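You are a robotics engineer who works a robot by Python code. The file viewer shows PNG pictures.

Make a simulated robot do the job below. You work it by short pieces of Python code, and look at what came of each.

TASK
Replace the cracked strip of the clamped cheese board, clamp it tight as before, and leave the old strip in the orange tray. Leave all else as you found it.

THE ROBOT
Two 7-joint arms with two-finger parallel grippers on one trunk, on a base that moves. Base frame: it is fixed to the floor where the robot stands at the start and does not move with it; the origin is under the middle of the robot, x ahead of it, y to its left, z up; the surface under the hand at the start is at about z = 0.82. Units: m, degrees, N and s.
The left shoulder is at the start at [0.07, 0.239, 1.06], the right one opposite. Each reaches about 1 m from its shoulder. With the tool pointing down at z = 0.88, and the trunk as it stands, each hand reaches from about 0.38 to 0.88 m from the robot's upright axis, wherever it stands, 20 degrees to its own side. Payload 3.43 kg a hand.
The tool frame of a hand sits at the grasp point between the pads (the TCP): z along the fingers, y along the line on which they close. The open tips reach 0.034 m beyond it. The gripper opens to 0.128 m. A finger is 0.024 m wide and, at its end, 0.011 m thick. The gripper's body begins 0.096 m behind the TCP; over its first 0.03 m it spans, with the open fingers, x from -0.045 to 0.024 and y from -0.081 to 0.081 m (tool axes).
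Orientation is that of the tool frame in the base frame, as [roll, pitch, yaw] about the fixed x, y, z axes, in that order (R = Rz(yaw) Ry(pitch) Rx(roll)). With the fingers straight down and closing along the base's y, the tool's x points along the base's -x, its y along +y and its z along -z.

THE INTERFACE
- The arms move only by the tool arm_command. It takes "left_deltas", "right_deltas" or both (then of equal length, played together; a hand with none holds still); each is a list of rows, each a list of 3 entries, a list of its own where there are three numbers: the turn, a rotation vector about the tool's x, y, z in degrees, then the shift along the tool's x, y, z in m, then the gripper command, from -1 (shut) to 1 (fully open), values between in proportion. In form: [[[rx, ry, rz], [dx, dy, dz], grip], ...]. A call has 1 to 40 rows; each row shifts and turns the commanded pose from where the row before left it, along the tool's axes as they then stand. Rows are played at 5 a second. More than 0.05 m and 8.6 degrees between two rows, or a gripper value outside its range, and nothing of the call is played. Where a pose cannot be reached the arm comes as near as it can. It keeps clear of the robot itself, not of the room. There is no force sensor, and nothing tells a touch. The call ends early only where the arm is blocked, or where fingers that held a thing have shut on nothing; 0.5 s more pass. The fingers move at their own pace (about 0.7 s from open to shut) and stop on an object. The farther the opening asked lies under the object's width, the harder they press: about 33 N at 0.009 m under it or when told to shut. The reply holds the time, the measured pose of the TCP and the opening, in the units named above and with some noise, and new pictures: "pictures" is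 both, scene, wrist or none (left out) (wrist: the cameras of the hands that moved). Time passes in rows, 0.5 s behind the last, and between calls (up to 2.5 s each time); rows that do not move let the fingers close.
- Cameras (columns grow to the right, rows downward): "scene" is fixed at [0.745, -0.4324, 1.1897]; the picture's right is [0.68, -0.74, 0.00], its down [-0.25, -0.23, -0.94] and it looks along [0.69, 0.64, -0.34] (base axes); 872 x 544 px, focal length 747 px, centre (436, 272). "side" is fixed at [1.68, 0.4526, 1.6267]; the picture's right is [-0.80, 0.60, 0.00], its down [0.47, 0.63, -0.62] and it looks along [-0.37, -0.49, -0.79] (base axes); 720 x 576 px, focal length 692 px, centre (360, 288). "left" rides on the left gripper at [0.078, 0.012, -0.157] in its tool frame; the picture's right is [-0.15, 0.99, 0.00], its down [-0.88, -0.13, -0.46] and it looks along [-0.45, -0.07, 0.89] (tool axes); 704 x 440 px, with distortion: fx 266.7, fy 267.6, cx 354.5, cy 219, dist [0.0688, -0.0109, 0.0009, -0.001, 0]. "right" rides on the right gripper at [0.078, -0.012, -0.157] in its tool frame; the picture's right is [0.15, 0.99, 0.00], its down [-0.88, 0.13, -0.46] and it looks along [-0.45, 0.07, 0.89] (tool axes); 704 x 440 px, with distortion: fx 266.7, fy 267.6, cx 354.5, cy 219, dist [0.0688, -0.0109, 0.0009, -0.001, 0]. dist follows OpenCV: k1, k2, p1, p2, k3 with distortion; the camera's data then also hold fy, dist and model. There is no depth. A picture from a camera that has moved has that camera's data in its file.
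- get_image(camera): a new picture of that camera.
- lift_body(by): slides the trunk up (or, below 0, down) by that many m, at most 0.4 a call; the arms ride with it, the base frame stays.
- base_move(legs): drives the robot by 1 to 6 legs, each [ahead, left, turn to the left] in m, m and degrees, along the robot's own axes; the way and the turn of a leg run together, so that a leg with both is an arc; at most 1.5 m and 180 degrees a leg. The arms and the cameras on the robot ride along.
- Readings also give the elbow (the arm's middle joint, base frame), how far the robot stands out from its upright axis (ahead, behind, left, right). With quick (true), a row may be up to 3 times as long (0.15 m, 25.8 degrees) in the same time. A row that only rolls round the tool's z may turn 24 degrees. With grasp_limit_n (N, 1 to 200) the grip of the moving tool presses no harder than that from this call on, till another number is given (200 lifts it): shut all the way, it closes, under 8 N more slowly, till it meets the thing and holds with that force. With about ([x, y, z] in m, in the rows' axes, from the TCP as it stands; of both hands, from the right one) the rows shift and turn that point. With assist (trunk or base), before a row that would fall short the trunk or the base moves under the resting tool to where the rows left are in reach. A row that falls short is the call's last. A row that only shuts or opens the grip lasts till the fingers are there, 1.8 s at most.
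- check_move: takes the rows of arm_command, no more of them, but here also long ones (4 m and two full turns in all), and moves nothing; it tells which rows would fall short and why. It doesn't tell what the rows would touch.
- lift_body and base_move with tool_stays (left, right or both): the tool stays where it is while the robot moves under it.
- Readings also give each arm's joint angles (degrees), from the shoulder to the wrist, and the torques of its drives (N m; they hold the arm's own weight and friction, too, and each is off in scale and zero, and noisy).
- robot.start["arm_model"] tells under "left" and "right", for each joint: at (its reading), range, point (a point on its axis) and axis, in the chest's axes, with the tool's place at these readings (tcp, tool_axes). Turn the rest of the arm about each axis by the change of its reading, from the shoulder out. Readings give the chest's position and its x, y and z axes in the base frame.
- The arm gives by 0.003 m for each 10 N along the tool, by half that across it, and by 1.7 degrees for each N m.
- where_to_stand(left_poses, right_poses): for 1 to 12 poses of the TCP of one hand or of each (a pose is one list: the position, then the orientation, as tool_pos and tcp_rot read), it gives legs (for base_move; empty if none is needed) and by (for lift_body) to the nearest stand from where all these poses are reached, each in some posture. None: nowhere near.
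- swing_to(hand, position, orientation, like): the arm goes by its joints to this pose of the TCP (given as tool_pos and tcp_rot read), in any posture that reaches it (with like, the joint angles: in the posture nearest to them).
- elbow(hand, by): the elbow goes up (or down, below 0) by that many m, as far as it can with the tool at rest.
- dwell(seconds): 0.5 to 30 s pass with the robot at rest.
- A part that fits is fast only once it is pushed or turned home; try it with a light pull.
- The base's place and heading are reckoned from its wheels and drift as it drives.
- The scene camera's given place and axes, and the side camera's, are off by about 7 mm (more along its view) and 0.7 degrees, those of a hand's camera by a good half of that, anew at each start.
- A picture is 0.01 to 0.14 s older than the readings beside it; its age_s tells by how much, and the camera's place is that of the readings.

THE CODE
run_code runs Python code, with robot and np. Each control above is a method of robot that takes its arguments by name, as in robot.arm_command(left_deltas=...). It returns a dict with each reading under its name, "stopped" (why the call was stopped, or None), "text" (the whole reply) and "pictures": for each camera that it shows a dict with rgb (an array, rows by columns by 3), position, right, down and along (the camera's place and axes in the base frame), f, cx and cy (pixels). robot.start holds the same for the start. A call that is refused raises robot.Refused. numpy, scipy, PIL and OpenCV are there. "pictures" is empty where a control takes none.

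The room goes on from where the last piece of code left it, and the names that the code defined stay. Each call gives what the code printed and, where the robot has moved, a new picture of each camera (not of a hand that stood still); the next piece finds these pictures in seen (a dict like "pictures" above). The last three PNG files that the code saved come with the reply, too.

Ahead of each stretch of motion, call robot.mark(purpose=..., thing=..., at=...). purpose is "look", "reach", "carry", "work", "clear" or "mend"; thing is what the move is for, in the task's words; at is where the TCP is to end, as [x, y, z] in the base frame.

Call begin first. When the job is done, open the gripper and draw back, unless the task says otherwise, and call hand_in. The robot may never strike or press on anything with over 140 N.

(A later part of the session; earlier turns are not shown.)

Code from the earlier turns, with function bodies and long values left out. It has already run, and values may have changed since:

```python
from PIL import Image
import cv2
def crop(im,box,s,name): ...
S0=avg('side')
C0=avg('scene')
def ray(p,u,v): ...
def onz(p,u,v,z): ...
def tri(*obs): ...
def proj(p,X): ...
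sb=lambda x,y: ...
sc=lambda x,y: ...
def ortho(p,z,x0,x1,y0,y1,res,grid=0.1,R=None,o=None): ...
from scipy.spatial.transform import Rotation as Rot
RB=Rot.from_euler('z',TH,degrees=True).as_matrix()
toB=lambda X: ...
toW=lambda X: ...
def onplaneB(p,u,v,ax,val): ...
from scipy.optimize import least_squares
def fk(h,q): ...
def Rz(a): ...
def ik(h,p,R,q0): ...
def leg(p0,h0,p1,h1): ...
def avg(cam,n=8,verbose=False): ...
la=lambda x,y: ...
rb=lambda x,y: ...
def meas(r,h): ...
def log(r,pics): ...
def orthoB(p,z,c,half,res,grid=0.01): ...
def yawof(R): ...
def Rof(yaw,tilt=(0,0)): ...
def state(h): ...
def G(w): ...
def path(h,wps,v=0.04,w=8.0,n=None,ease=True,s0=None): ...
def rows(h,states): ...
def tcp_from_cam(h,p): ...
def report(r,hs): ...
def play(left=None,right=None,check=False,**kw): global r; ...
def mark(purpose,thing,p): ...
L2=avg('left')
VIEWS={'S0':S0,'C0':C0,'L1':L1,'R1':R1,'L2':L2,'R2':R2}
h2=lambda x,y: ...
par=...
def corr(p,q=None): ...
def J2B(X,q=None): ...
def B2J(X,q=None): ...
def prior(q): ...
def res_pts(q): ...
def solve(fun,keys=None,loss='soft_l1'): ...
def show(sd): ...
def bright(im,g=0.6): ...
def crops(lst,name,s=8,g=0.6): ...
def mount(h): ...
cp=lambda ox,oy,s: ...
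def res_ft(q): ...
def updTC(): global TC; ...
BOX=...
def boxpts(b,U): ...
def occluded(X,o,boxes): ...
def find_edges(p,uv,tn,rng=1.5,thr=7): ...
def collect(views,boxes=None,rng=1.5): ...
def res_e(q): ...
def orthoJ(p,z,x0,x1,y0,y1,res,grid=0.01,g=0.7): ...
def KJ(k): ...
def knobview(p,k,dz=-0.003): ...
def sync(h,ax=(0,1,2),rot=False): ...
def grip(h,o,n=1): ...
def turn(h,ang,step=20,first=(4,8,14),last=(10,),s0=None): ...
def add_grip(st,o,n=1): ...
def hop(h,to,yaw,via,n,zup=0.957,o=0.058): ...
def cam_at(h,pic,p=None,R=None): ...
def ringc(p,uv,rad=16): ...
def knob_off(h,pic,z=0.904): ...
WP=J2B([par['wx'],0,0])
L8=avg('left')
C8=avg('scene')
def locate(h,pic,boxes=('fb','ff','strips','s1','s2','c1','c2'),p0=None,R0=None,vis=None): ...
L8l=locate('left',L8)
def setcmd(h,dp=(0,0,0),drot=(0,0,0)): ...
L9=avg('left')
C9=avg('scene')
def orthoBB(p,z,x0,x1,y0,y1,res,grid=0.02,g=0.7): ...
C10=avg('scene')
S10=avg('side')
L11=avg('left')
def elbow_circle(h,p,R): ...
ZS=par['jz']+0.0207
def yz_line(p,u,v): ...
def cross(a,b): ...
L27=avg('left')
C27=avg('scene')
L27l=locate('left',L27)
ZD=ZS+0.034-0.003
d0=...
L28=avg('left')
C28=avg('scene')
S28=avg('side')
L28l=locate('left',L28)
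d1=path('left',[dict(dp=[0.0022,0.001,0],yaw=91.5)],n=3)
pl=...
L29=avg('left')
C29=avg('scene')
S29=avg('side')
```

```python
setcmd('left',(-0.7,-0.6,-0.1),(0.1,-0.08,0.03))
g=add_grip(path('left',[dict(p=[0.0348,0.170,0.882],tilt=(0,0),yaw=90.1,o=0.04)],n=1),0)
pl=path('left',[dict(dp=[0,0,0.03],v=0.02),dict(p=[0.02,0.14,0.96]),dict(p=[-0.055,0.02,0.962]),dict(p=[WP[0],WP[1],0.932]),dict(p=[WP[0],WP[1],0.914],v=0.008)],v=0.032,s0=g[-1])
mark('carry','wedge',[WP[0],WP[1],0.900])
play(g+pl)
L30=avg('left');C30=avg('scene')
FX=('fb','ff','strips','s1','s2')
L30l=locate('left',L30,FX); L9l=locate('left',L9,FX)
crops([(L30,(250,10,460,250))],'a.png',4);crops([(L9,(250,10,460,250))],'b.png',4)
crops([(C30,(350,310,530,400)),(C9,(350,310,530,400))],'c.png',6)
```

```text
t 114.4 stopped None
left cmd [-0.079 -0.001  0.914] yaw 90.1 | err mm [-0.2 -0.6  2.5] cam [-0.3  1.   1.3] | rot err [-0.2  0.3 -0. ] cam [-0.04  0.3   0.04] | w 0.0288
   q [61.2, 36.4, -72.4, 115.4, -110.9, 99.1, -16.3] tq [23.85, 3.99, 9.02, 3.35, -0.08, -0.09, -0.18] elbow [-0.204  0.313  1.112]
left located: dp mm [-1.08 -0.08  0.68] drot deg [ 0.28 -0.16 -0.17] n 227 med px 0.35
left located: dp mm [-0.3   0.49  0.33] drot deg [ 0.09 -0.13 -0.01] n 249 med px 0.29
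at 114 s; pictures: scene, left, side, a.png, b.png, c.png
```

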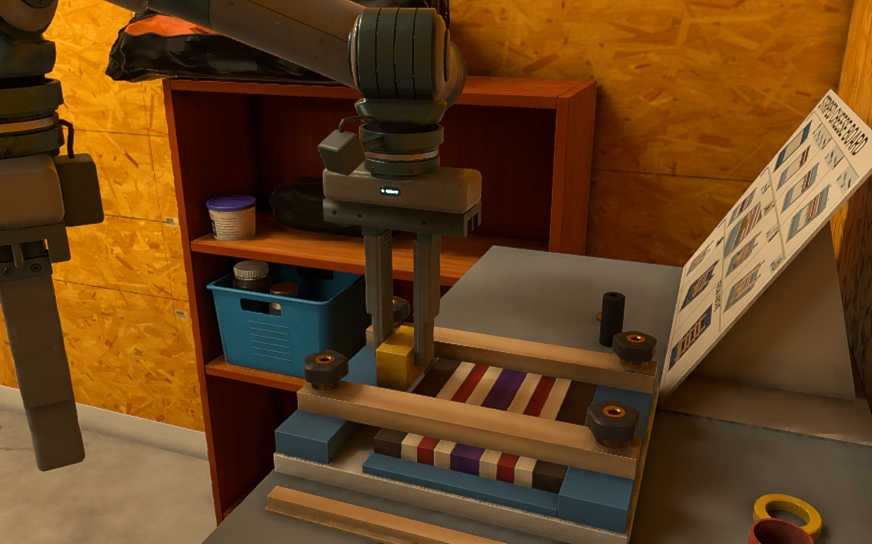

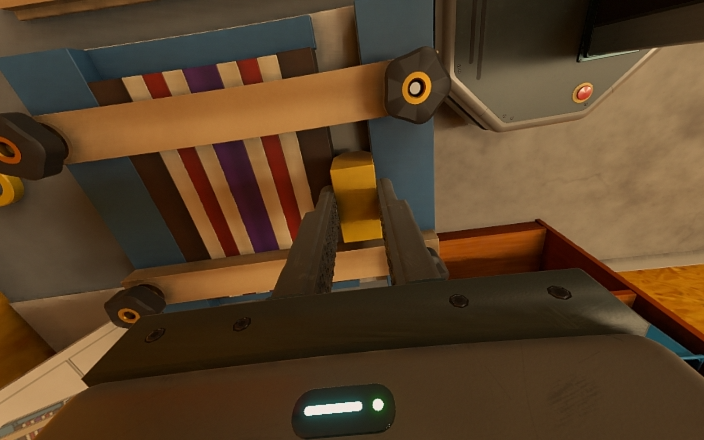

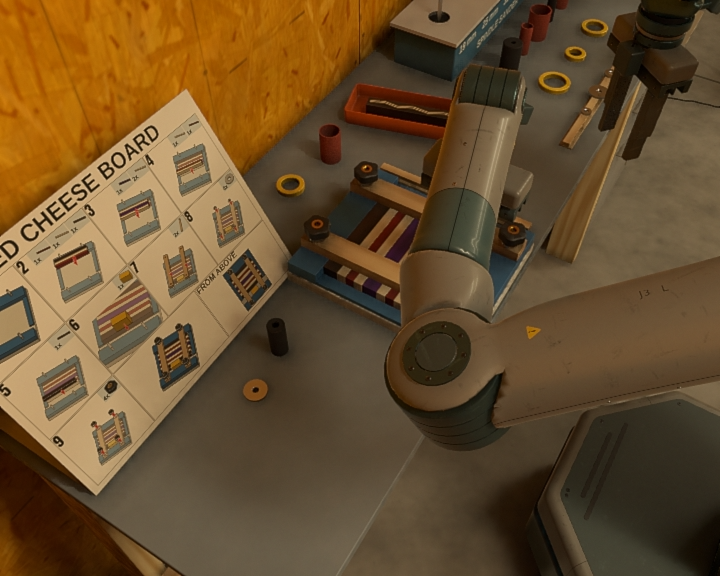

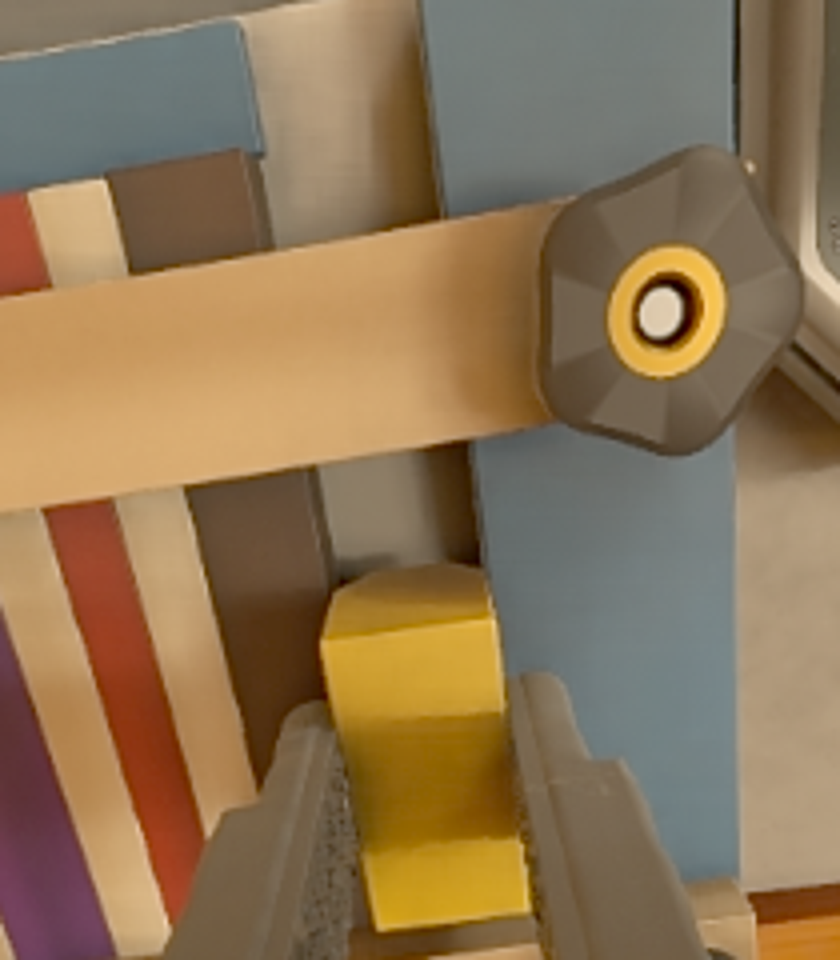

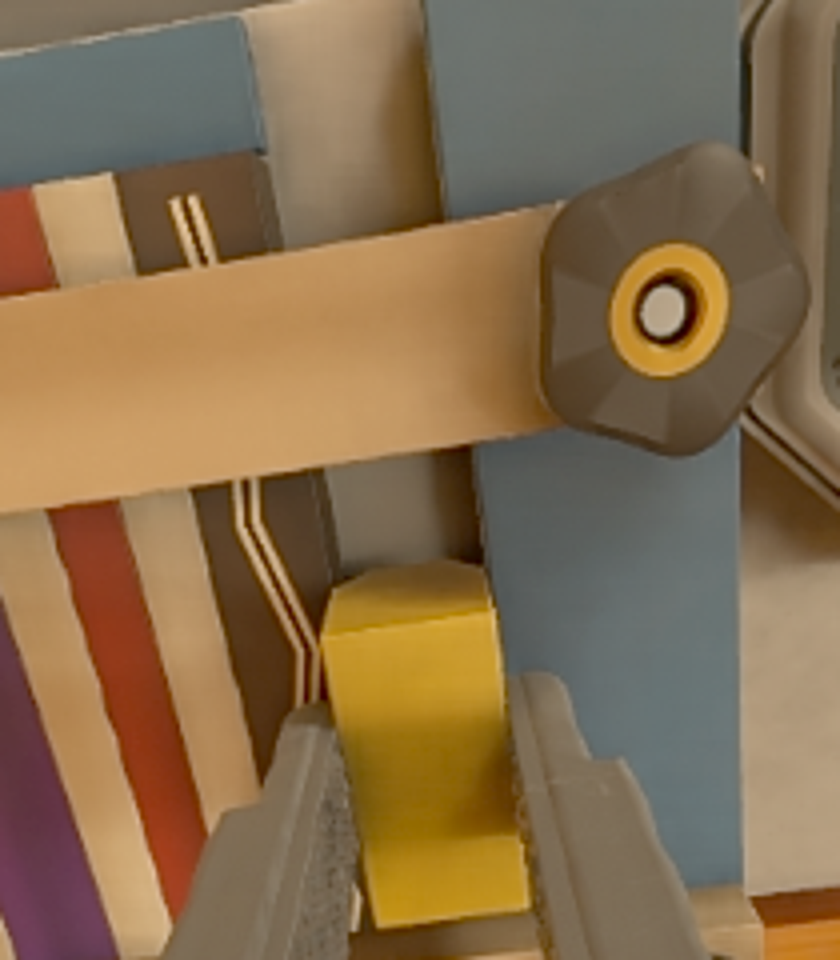

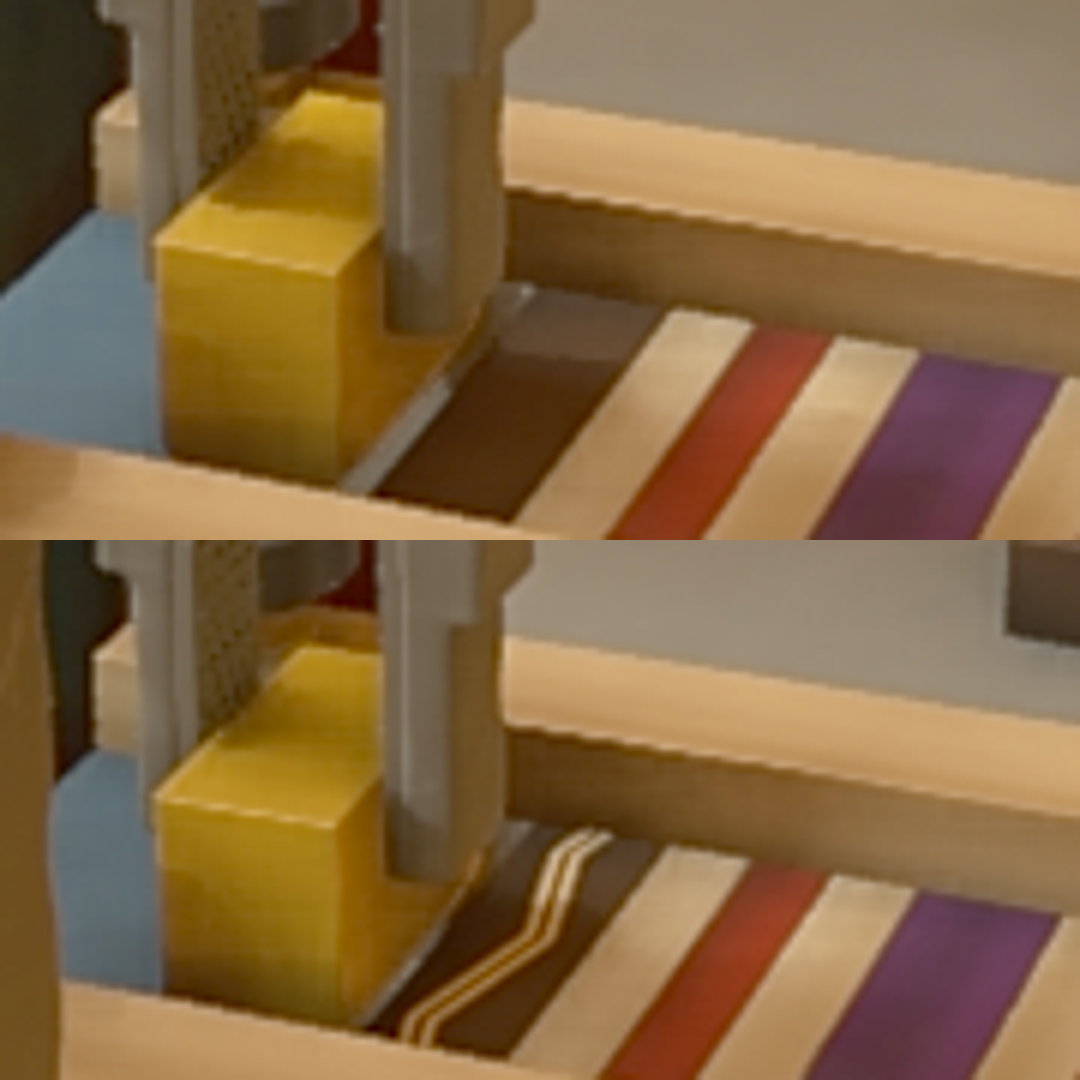

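```python
setcmd('left',(-0.5,-0.1,1.0),(0,0.15,0))
mark('work','wedge',[WP[0],WP[1],0.899])
play(path('left',[dict(p=[WP[0]+0.0002,WP[1],0.908],tilt=(0,0)),dict(p=[WP[0]+0.0002,WP[1],0.891])],v=0.003))
L31=avg('left');C31=avg('scene')
L31l=locate('left',L31,FX)
crops([(C31,(350,310,530,400)),(C0,(350,310,530,400))],'c.png',7)
crops([(L31,(290,135,430,255)),(L30,(290,135,430,255))],'a.png',6)
```

```text
t 116.5 stopped None
left cmd [-0.0788 -0.001   0.891 ] yaw 90.1 | err mm [0.6 0.1 8.5] cam [ 0.3  1.  10.5] | rot err [0.2 0.3 0. ] cam [0.1  0.29 0.03] | w 0.0288
   q [60.0, 36.2, -73.3, 114.1, -112.6, 97.9, -17.2] tq [16.11, 3.56, 3.32, 0.2, -0.58, -0.98, -0.17] elbow [-0.207  0.309  1.106]
left located: dp mm [-0.76  0.38  7.99] drot deg [ 0.15 -0.32 -0.11] n 201 med px 0.28
at 117 s; pictures: scene, left, side, c.png, a.png
```

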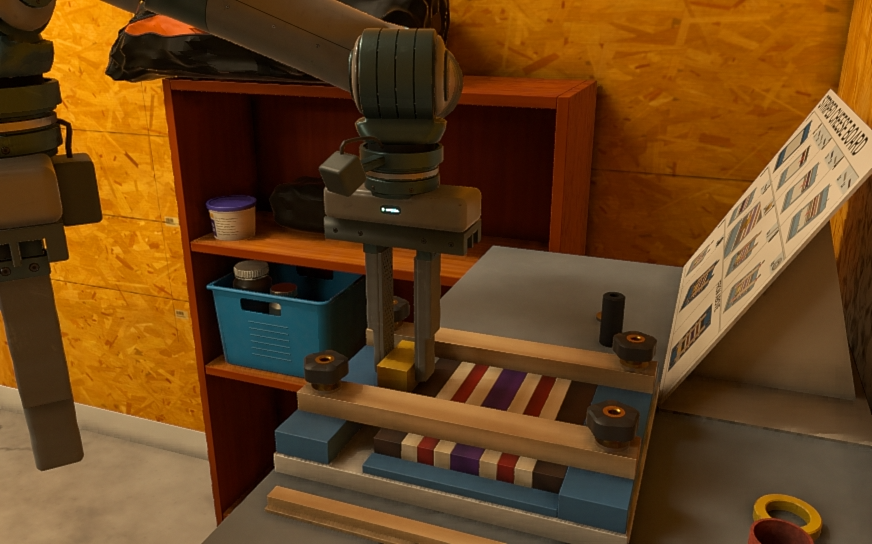

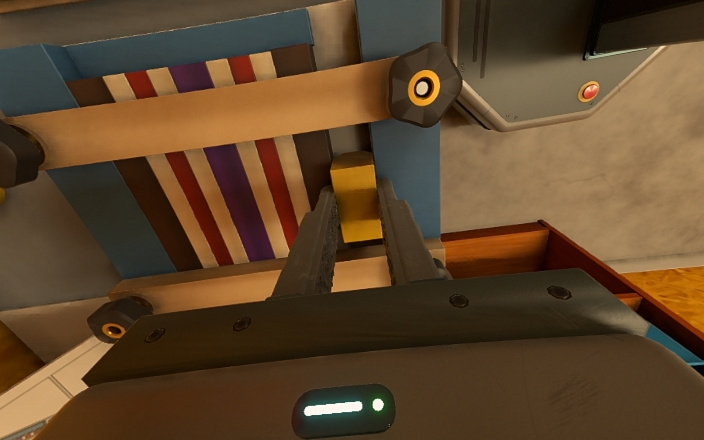

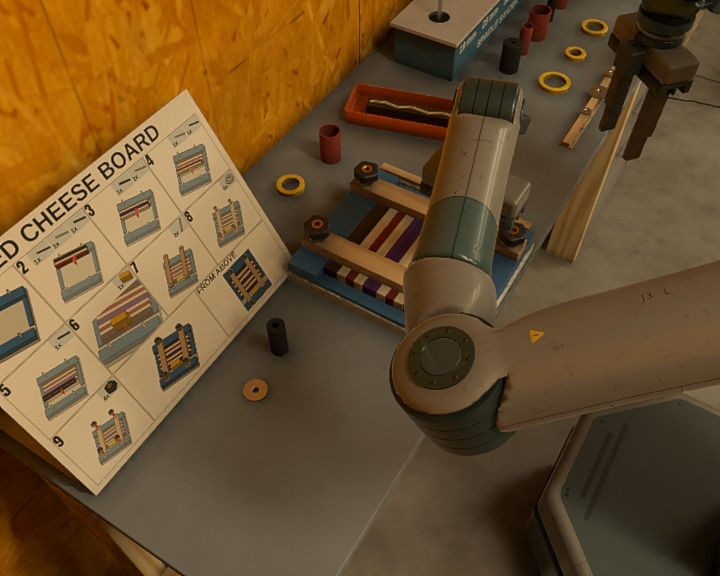

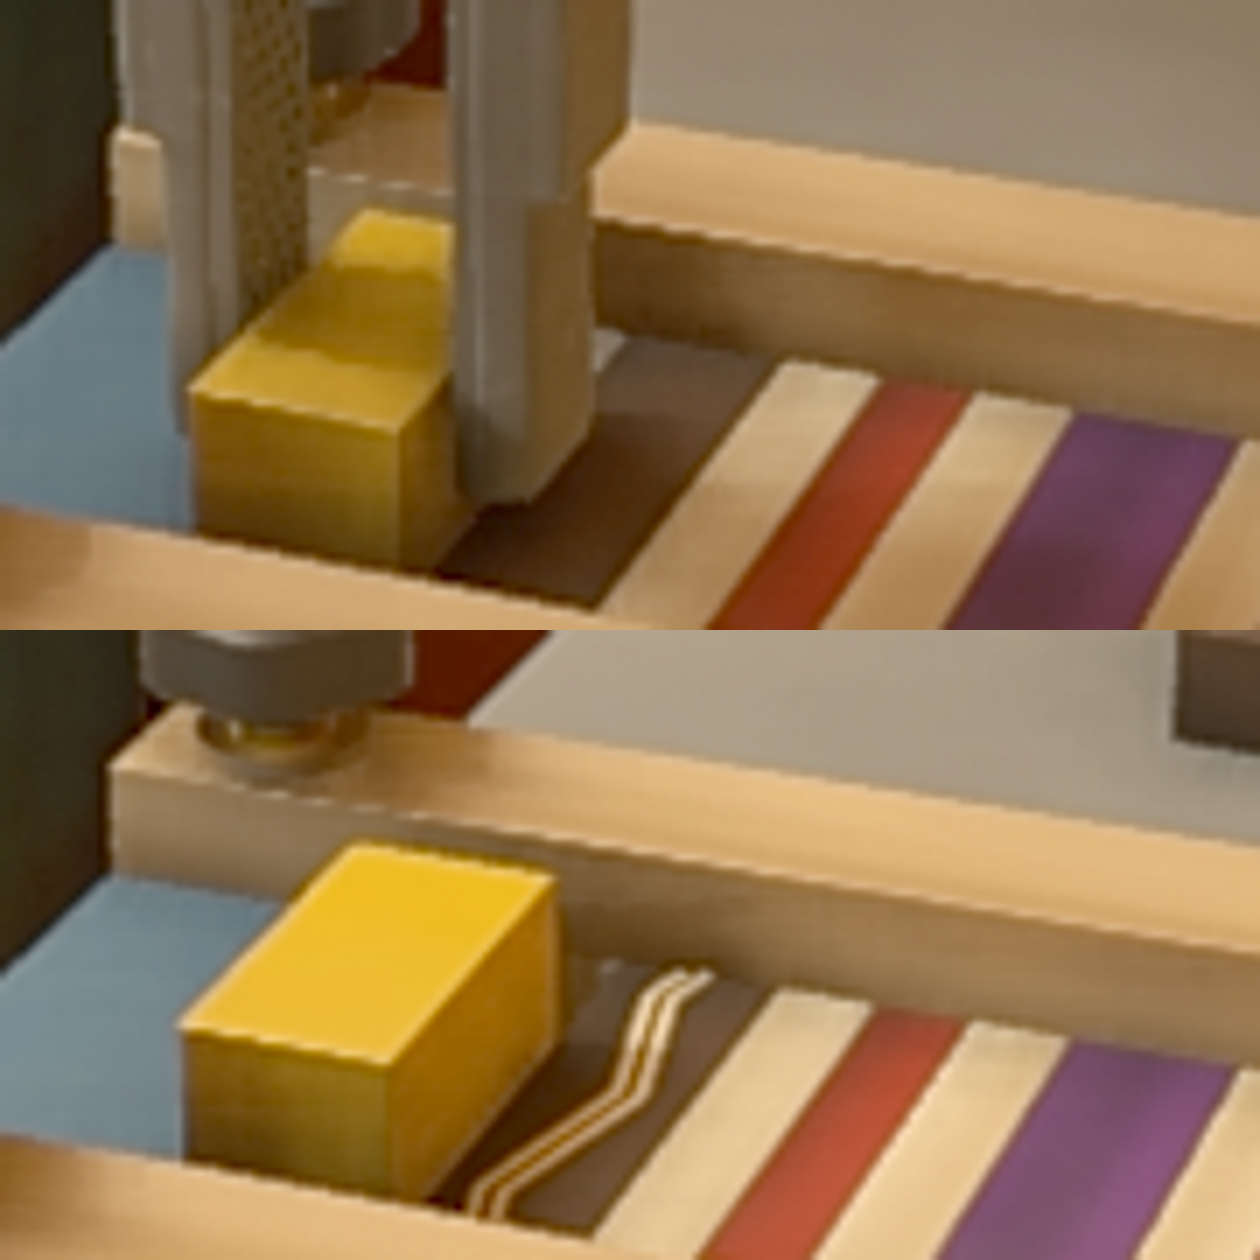

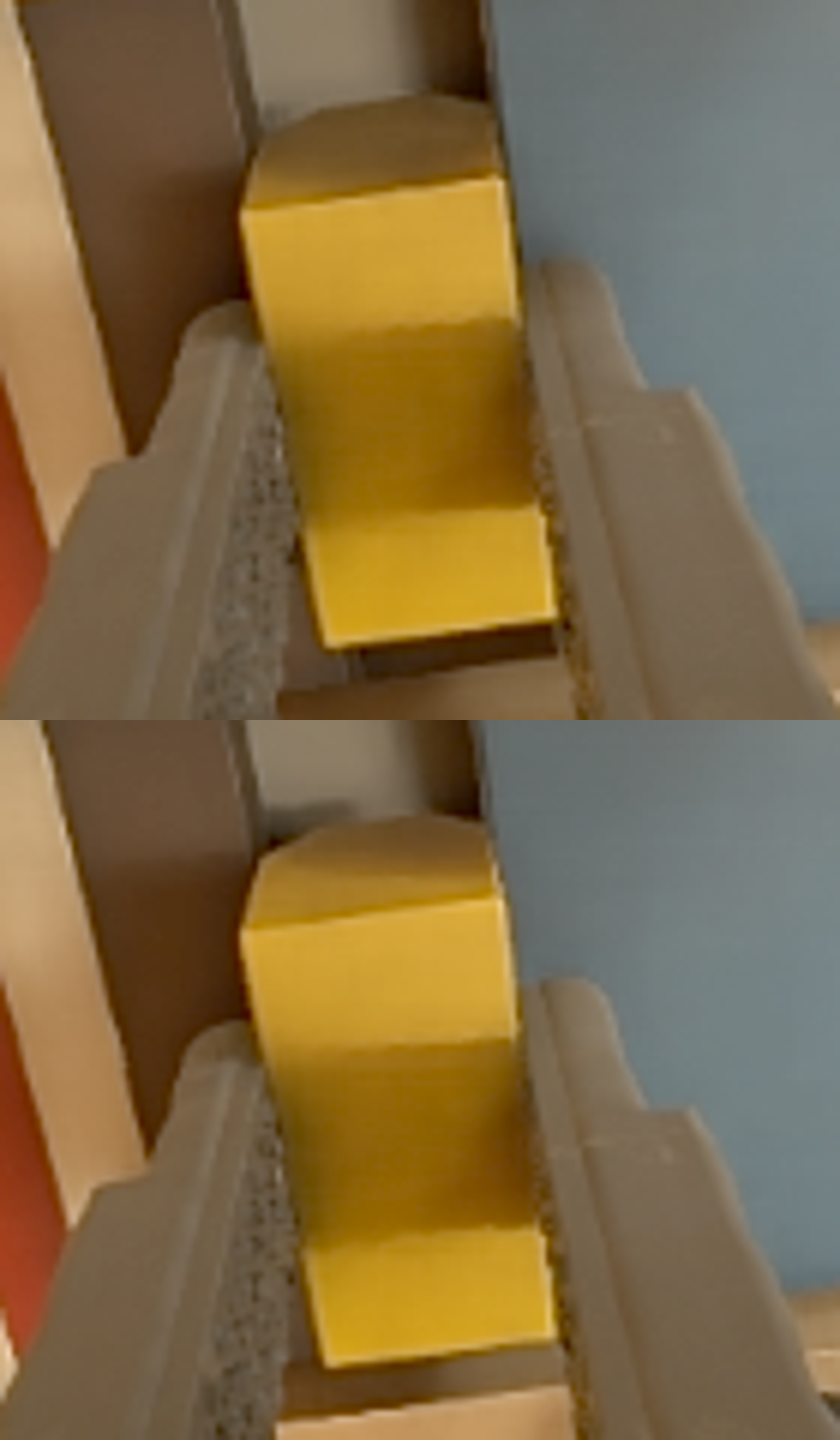

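```python
play(path('left',[dict(p=[WP[0]+0.0002,WP[1],0.898],v=0.004),dict(p=[WP[0]+0.0002,WP[1],0.902],v=0.002)]))
L32=avg('left');C32=avg('scene')
L32l=locate('left',L32,FX)
crops([(C32,(360,330,460,395)),(C31,(360,330,460,395)),(C0,(360,330,460,395))],'c.png',8)
def wedge_rows(p):
    im=p['rgb'].astype(float); lum=im@[.3,.59,.11]; o=[]
    for u in range(381,402,2):
        col=lum[360:378,u]; g=-(np.diff(col)); i=g.argmax(); w=np.clip(g[max(i-1,0):i+2],0,None); o.append(361+(np.arange(max(i-1,0),i+2)[:len(w)]*w).sum()/w.sum())
    return np.mean(o).round(2)
print([wedge_rows(p) for p in (C0,C8,C31,C32)])
```

```text
t 118.0 stopped None
left cmd [-0.0788 -0.001   0.902 ] yaw 90.1 | err mm [ 0.7  0.6 -0.7] cam [ 0.3  0.3 -1.9] | rot err [-0.1  0.3  0.1] cam [-0.15  0.48 -0.02] | w 0.0288
   q [60.1, 36.3, -73.1, 114.5, -112.4, 97.9, -17.0] tq [24.75, 4.38, 9.38, 3.91, 0.07, 0.03, -0.1] elbow [-0.207  0.309  1.106]
left located: dp mm [-0.49  0.1  -2.41] drot deg [-0.03 -0.29 -0.14] n 193 med px 0.19
[np.float64(369.64), np.float64(369.78), np.float64(368.86), np.float64(368.37)]
at 118 s; pictures: scene, side, c.png
```

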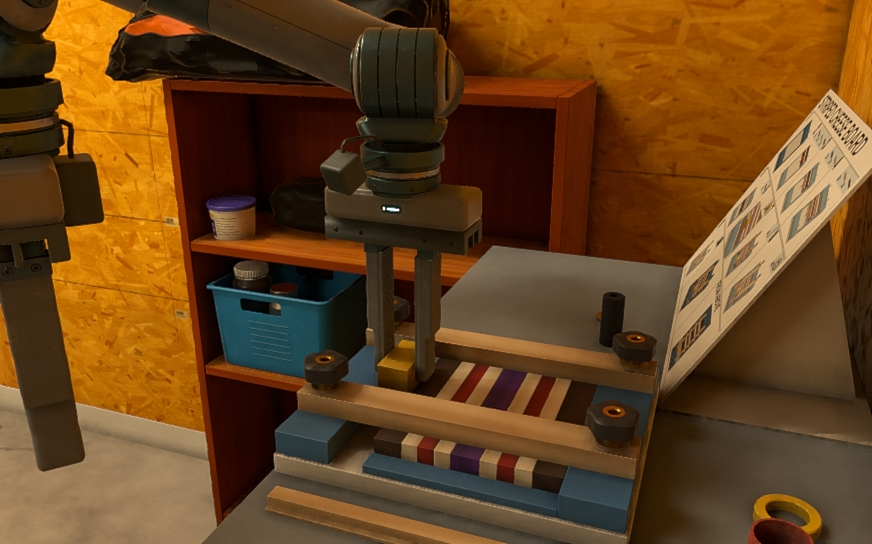

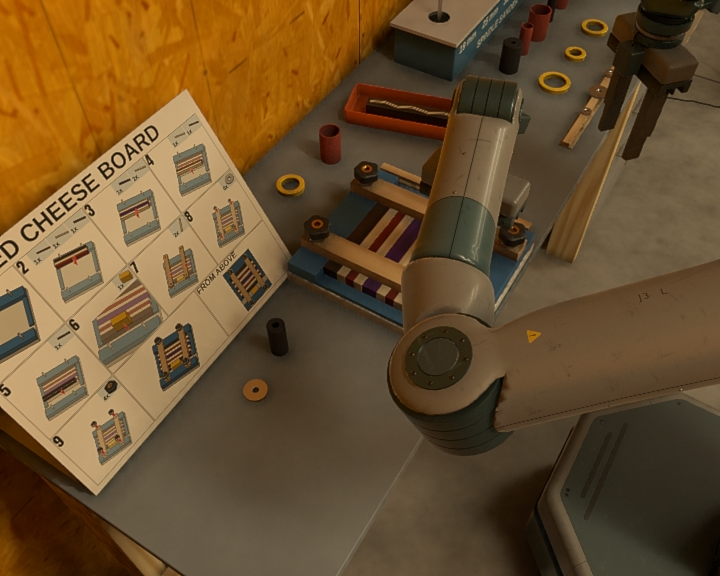

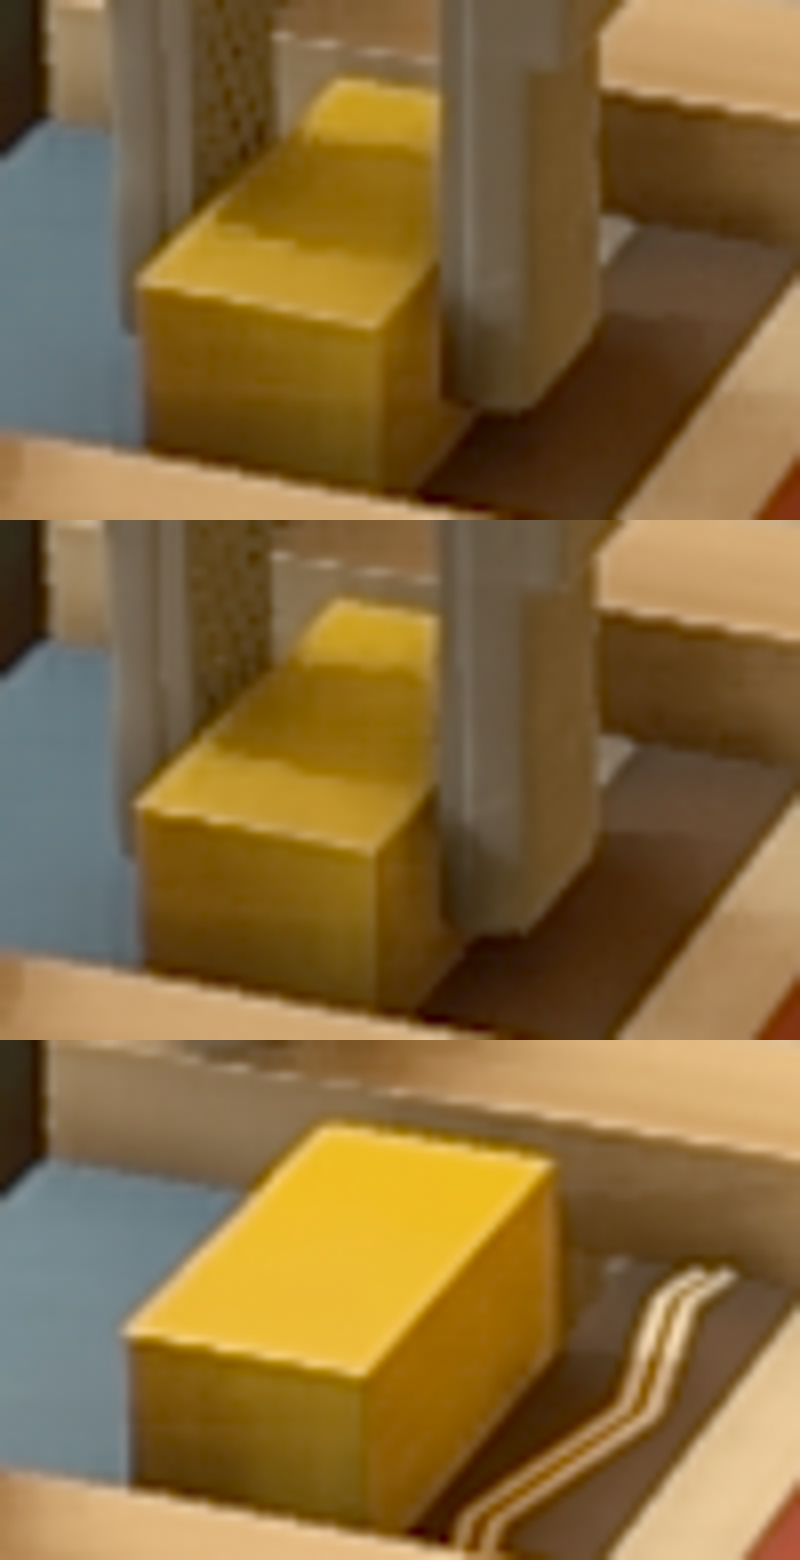

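```python
play(path('left',[dict(dp=[0,0,0.0018])],n=2))
L33=avg('left');C33=avg('scene')
L33l=locate('left',L33,FX)
print([wedge_rows(p) for p in (C0,C8,C31,C32,C33)])
crops([(C33,(360,330,460,395)),(C32,(360,330,460,395))],'c.png',8)
```

```text
t 118.5 stopped None
left cmd [-0.0788 -0.001   0.9038] yaw 90.1 | err mm [0.7 0.3 0.6] cam [1.9 0.3 0.2] | rot err [-0.1  0.3  0.1] cam [-0.1   0.32  0.1 ] | w 0.0288
   q [60.3, 36.3, -73.1, 114.6, -112.2, 98.1, -16.8] tq [24.72, 3.48, 9.21, 3.7, 0.12, 0.06, -0.1] elbow [-0.207  0.312  1.11 ]
left located: dp mm [-0.74  0.   -2.2 ] drot deg [ 0.   -0.37 -0.1 ] n 220 med px 0.24
[np.float64(369.64), np.float64(369.78), np.float64(368.86), np.float64(368.37), np.float64(366.19)]
at 118 s; pictures: scene, side, c.png
```

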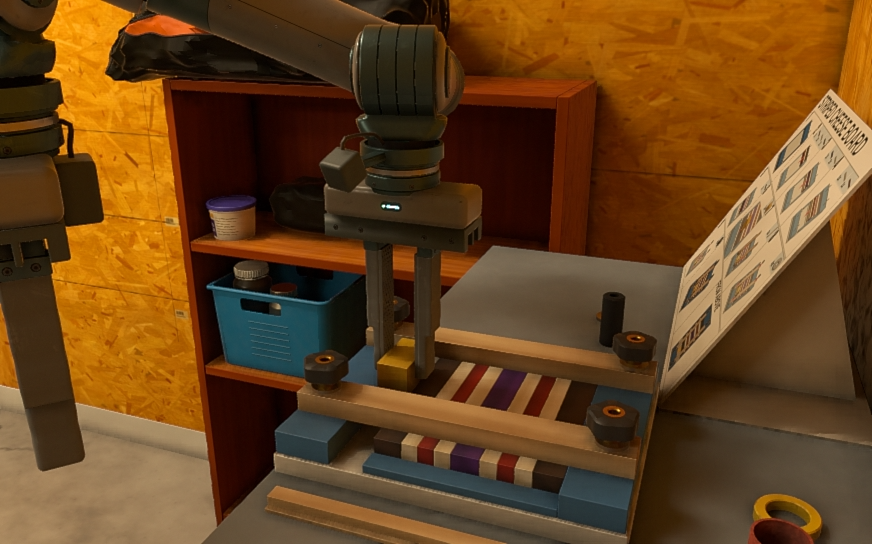

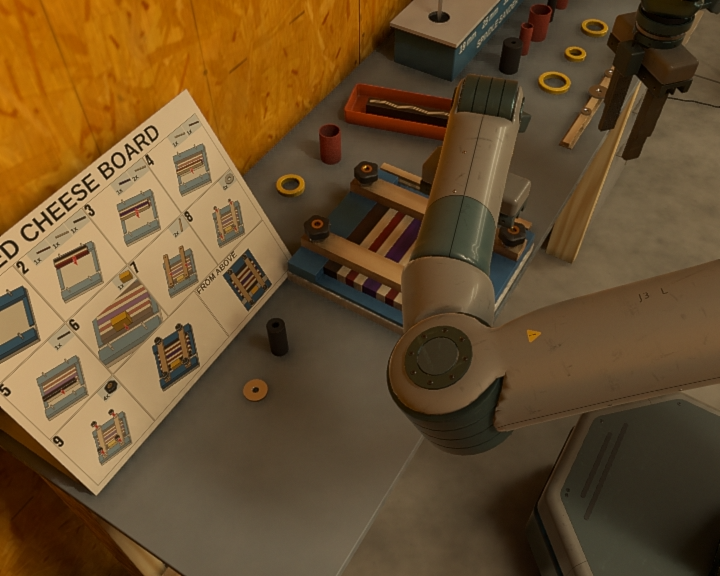

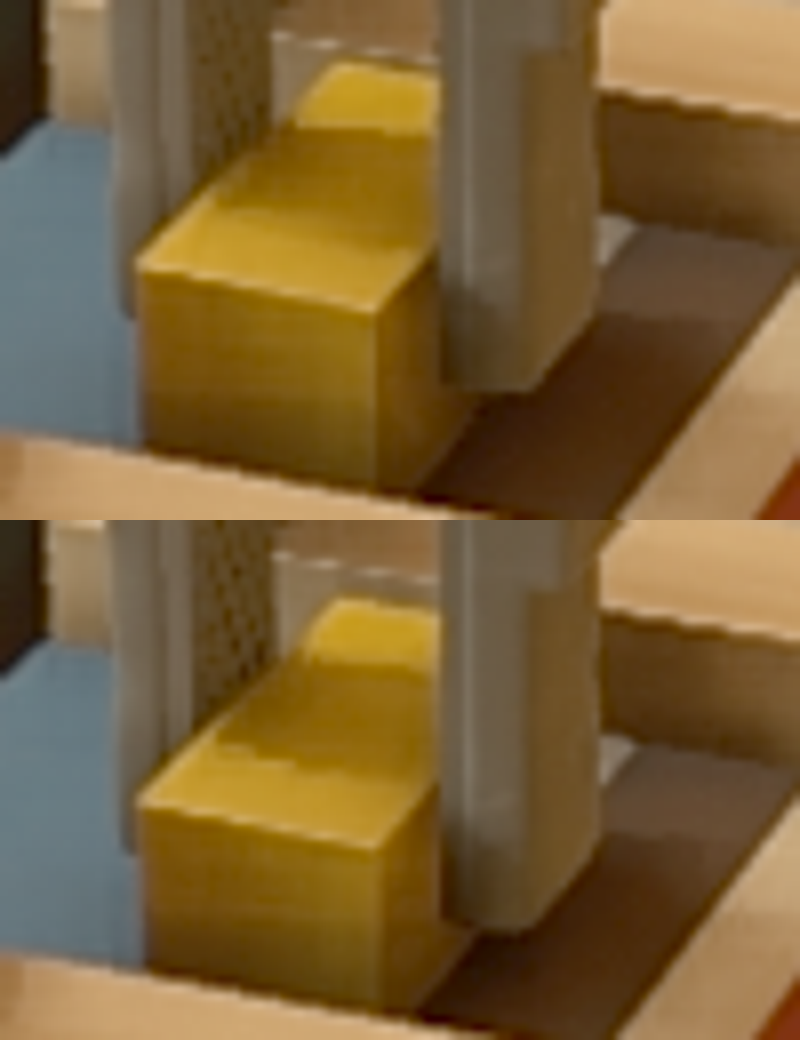

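```python
def edgepts(pl_,boxes):
    VIEWS['tmp']=pl_; E=collect(['tmp'],boxes,1.5); del VIEWS['tmp']
    X=np.vstack([toW(J2B(boxpts(eval(BOX[k],{},par),U))) for v,k,U,uv,n in E]); return X,np.vstack([e[3] for e in E]),np.vstack([e[4] for e in E])
def wedge_rel(pic,init):
    ref=corr(L8l); X,UV,N=edgepts(L8l,('fb','ff','s2')); r0=((proj(ref,X)-UV)*N).sum(1); m=np.abs(r0)<0.6; X,N,r0=X[m],N[m],r0[m]; T=np.stack([N[:,1],-N[:,0]],1)
    KX=toW(J2B(KJ('FR')+[0,0,.0009])); k0=proj(ref,KX)[0]; dk=k0-ringc(L8,k0,24)[0]
    mk=lambda x:corr(cam_at('left',pic,init['tp']+x[:3],Rot.from_rotvec(x[3:]).as_matrix()@init['tR'])); x=np.zeros(6)
    for rng in (2.5,1.5):
        uv,n,ok=find_edges(pic,proj(mk(x),X),T,rng); kuv=ringc(pic,proj(mk(x),KX)[0],24)[0]
        f=lambda x:np.r_[(((proj(mk(x),X)-uv)*N).sum(1)-r0)[ok]/0.25,np.tile((proj(mk(x),KX)[0]-kuv-dk)/0.25,10)]
        s=least_squares(f,x,x_scale=1e-3,loss='cauchy'); x=s.x
    cam=mk(x); Xw,UVw,Nw=edgepts(L8l,('wedge',)); rw=((proj(ref,Xw)-UVw)*Nw).sum(1); Tw=np.stack([Nw[:,1],-Nw[:,0]],1)
    d=np.zeros(2)
    for rng in (3.5,1.5):
        uv,n,ok=find_edges(pic,proj(cam,Xw+RB@np.r_[d,0]),Tw,rng)
        d=least_squares(lambda d:(((proj(cam,Xw+RB@np.r_[d,0])-uv)*Nw).sum(1)-rw)[ok]/.3,d,x_scale=1e-3,loss='soft_l1').x
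    print('hand vs first grip mm',((init['tp']+x[:3]-L8l['tp'])*1e3).round(2),'med',np.median(np.abs(s.fun)).round(2),'wedge dx,dy mm (if same height)',(d*1e3).round(2))
wedge_rel(L31,L31l);wedge_rel(L32,L32l);wedge_rel(L33,L33l)
c=corr(C0);X=J2B([par['wx'],-par['wl'],par['wh']])
print([(proj(c,toW(X+np.eye(3)[i]*1e-3))-proj(c,toW(X)))[0] for i in range(3)])
# sheet steps
def sheet(p,name):
    o=np.array([0.139,0.52,0.823]); up=np.array([0.5,0,0.866]); xs,ys=np.meshgrid(np.arange(0,0.43,0.0003),np.arange(0.30,0,-0.0003))
    Pn=o+xs.ravel()[:,None]*np.array([0,-1,0])+ys.ravel()[:,None]*up; uv=proj(corr(p),toW(Pn)).astype(np.float32)-.5
    Image.fromarray(bright(cv2.remap(p['rgb'],uv[:,0].reshape(xs.shape),uv[:,1].reshape(xs.shape),cv2.INTER_CUBIC),.8)).save(name)
sheet(S0,'a.png'); sheet(L2,'b.png')
```

```text
hand vs first grip mm [ 1.4   0.97 -0.72] med 0.64 wedge dx,dy mm (if same height) [0.44 1.54]
hand vs first grip mm [2.06 0.62 0.38] med 0.6 wedge dx,dy mm (if same height) [1.09 1.63]
hand vs first grip mm [1.68 0.73 1.93] med 1.05 wedge dx,dy mm (if same height) [0.85 2.08]
[array([1.0257, 0.1859]), array([ 0.4572, -0.4852]), array([-0.0219, -1.0041])]
at 118 s; pictures: a.png, b.png
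```

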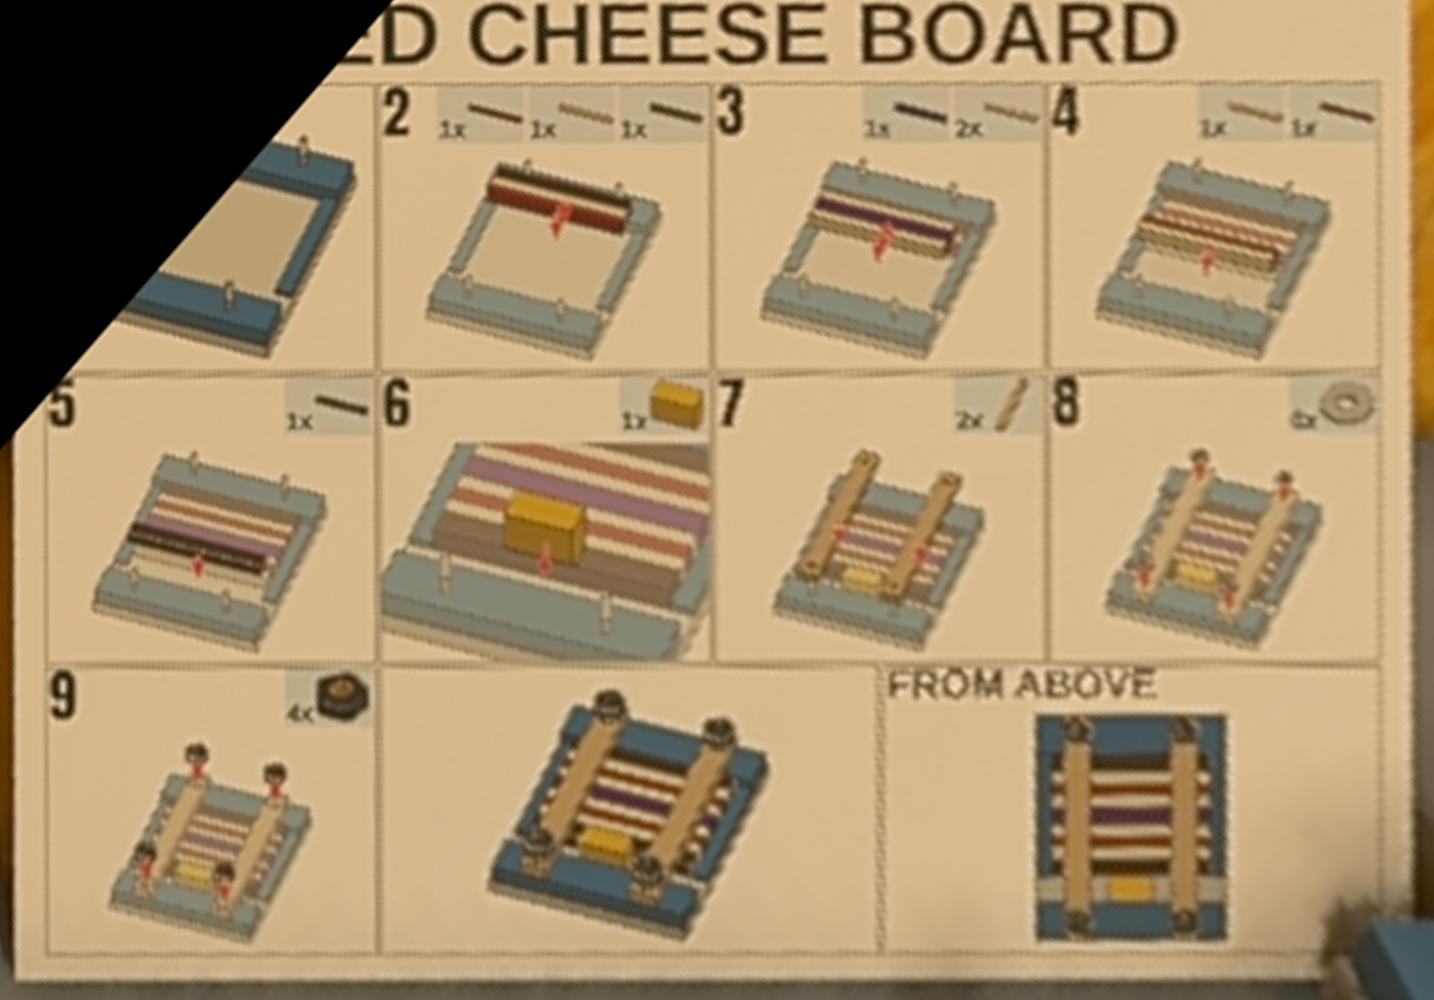

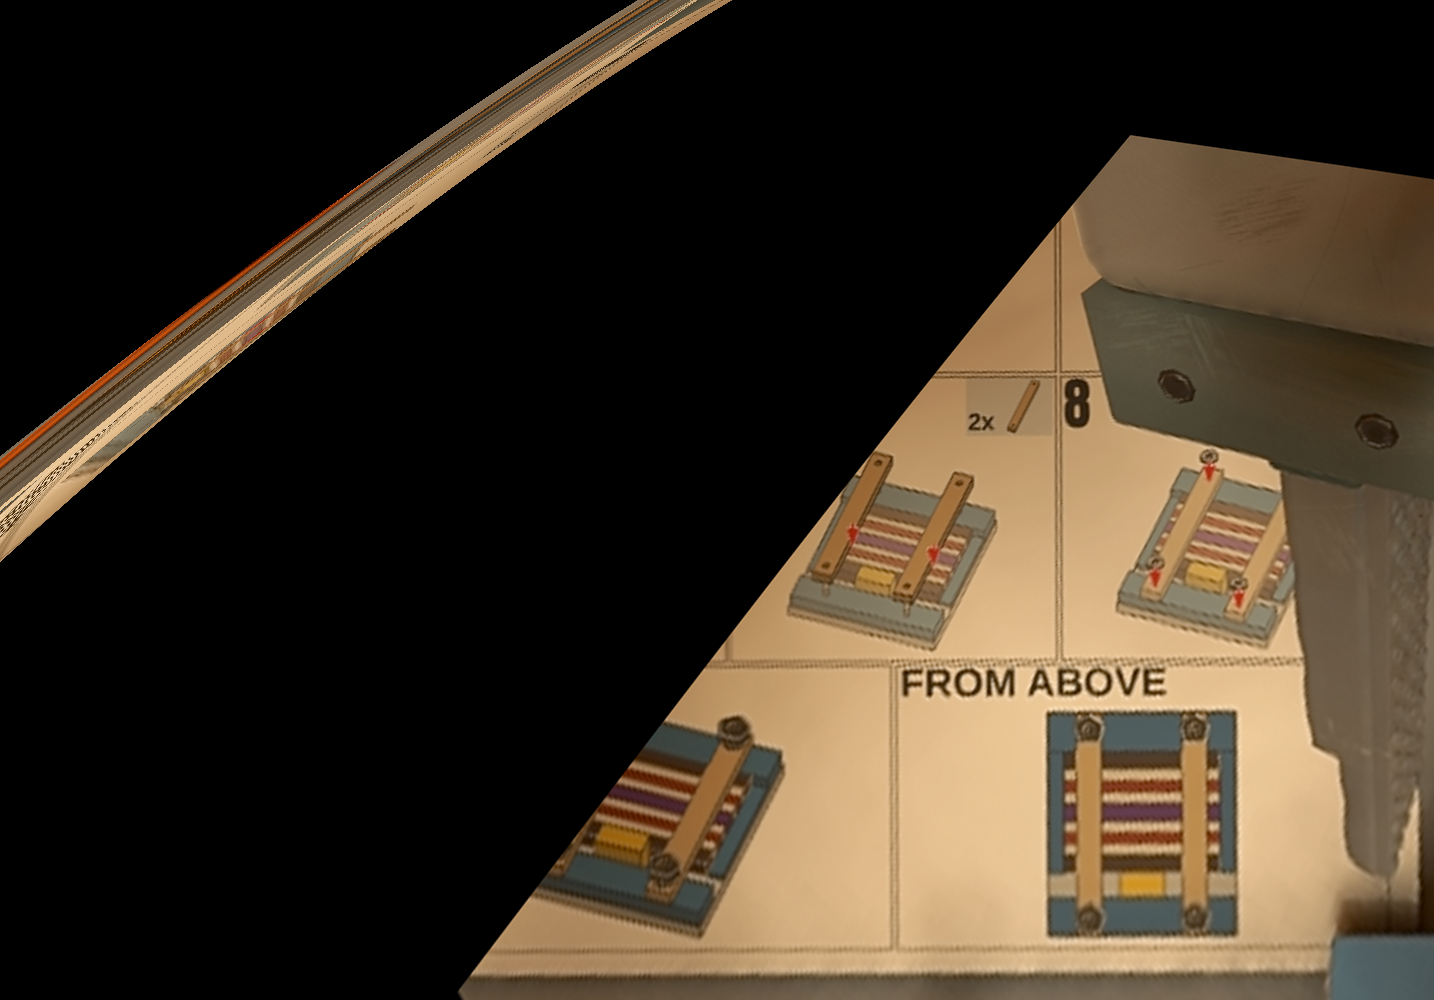

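```python
WX,WY=WP[0]+0.0002-0.0007,WP[1]-0.0015
mark('work','wedge',[WX,WY,0.899])
u=path('left',[dict(p=[WX,WY,0.925])],v=0.008)
d=path('left',[dict(p=[WX,WY,0.906],v=0.006),dict(p=[WX,WY,0.8855],v=0.004)],s0=u[-1])
play(u+d)
L34=avg('left');C34=avg('scene')
L34l=locate('left',L34,FX,p0=np.array([WX,WY,0.899])); wedge_rel(L34,L34l)
print([wedge_rows(p) for p in (C0,C8,C31,C34)])
crops([(C34,(360,330,460,395)),(C0,(360,330,460,395))],'c.png',8)
```

```text
t 121.8 stopped None
left cmd [-0.0795 -0.0025  0.8855] yaw 90.1 | err mm [-1.4 -0.1 11.5] cam [ 0.4 -0.5 12.3] | rot err [0.1 0.  0.1] cam [ 0.05 -0.14 -0.03] | w 0.0292
   q [59.8, 35.9, -73.5, 114.1, -113.2, 97.6, -17.0] tq [12.59, 4.17, 0.76, -1.13, -0.88, -0.95, -0.21] elbow [-0.21   0.307  1.104]
left located: dp mm [-0.03 -0.85 -1.28] drot deg [ 0.07 -0.15 -0.15] n 199 med px 0.37
hand vs first grip mm [ 0.82 -1.98 -2.77] med 0.44 wedge dx,dy mm (if same height) [ 0.07 -1.05]
[np.float64(369.64), np.float64(369.78), np.float64(368.86), np.float64(370.53)]
at 122 s; pictures: scene, left, side, c.png
```

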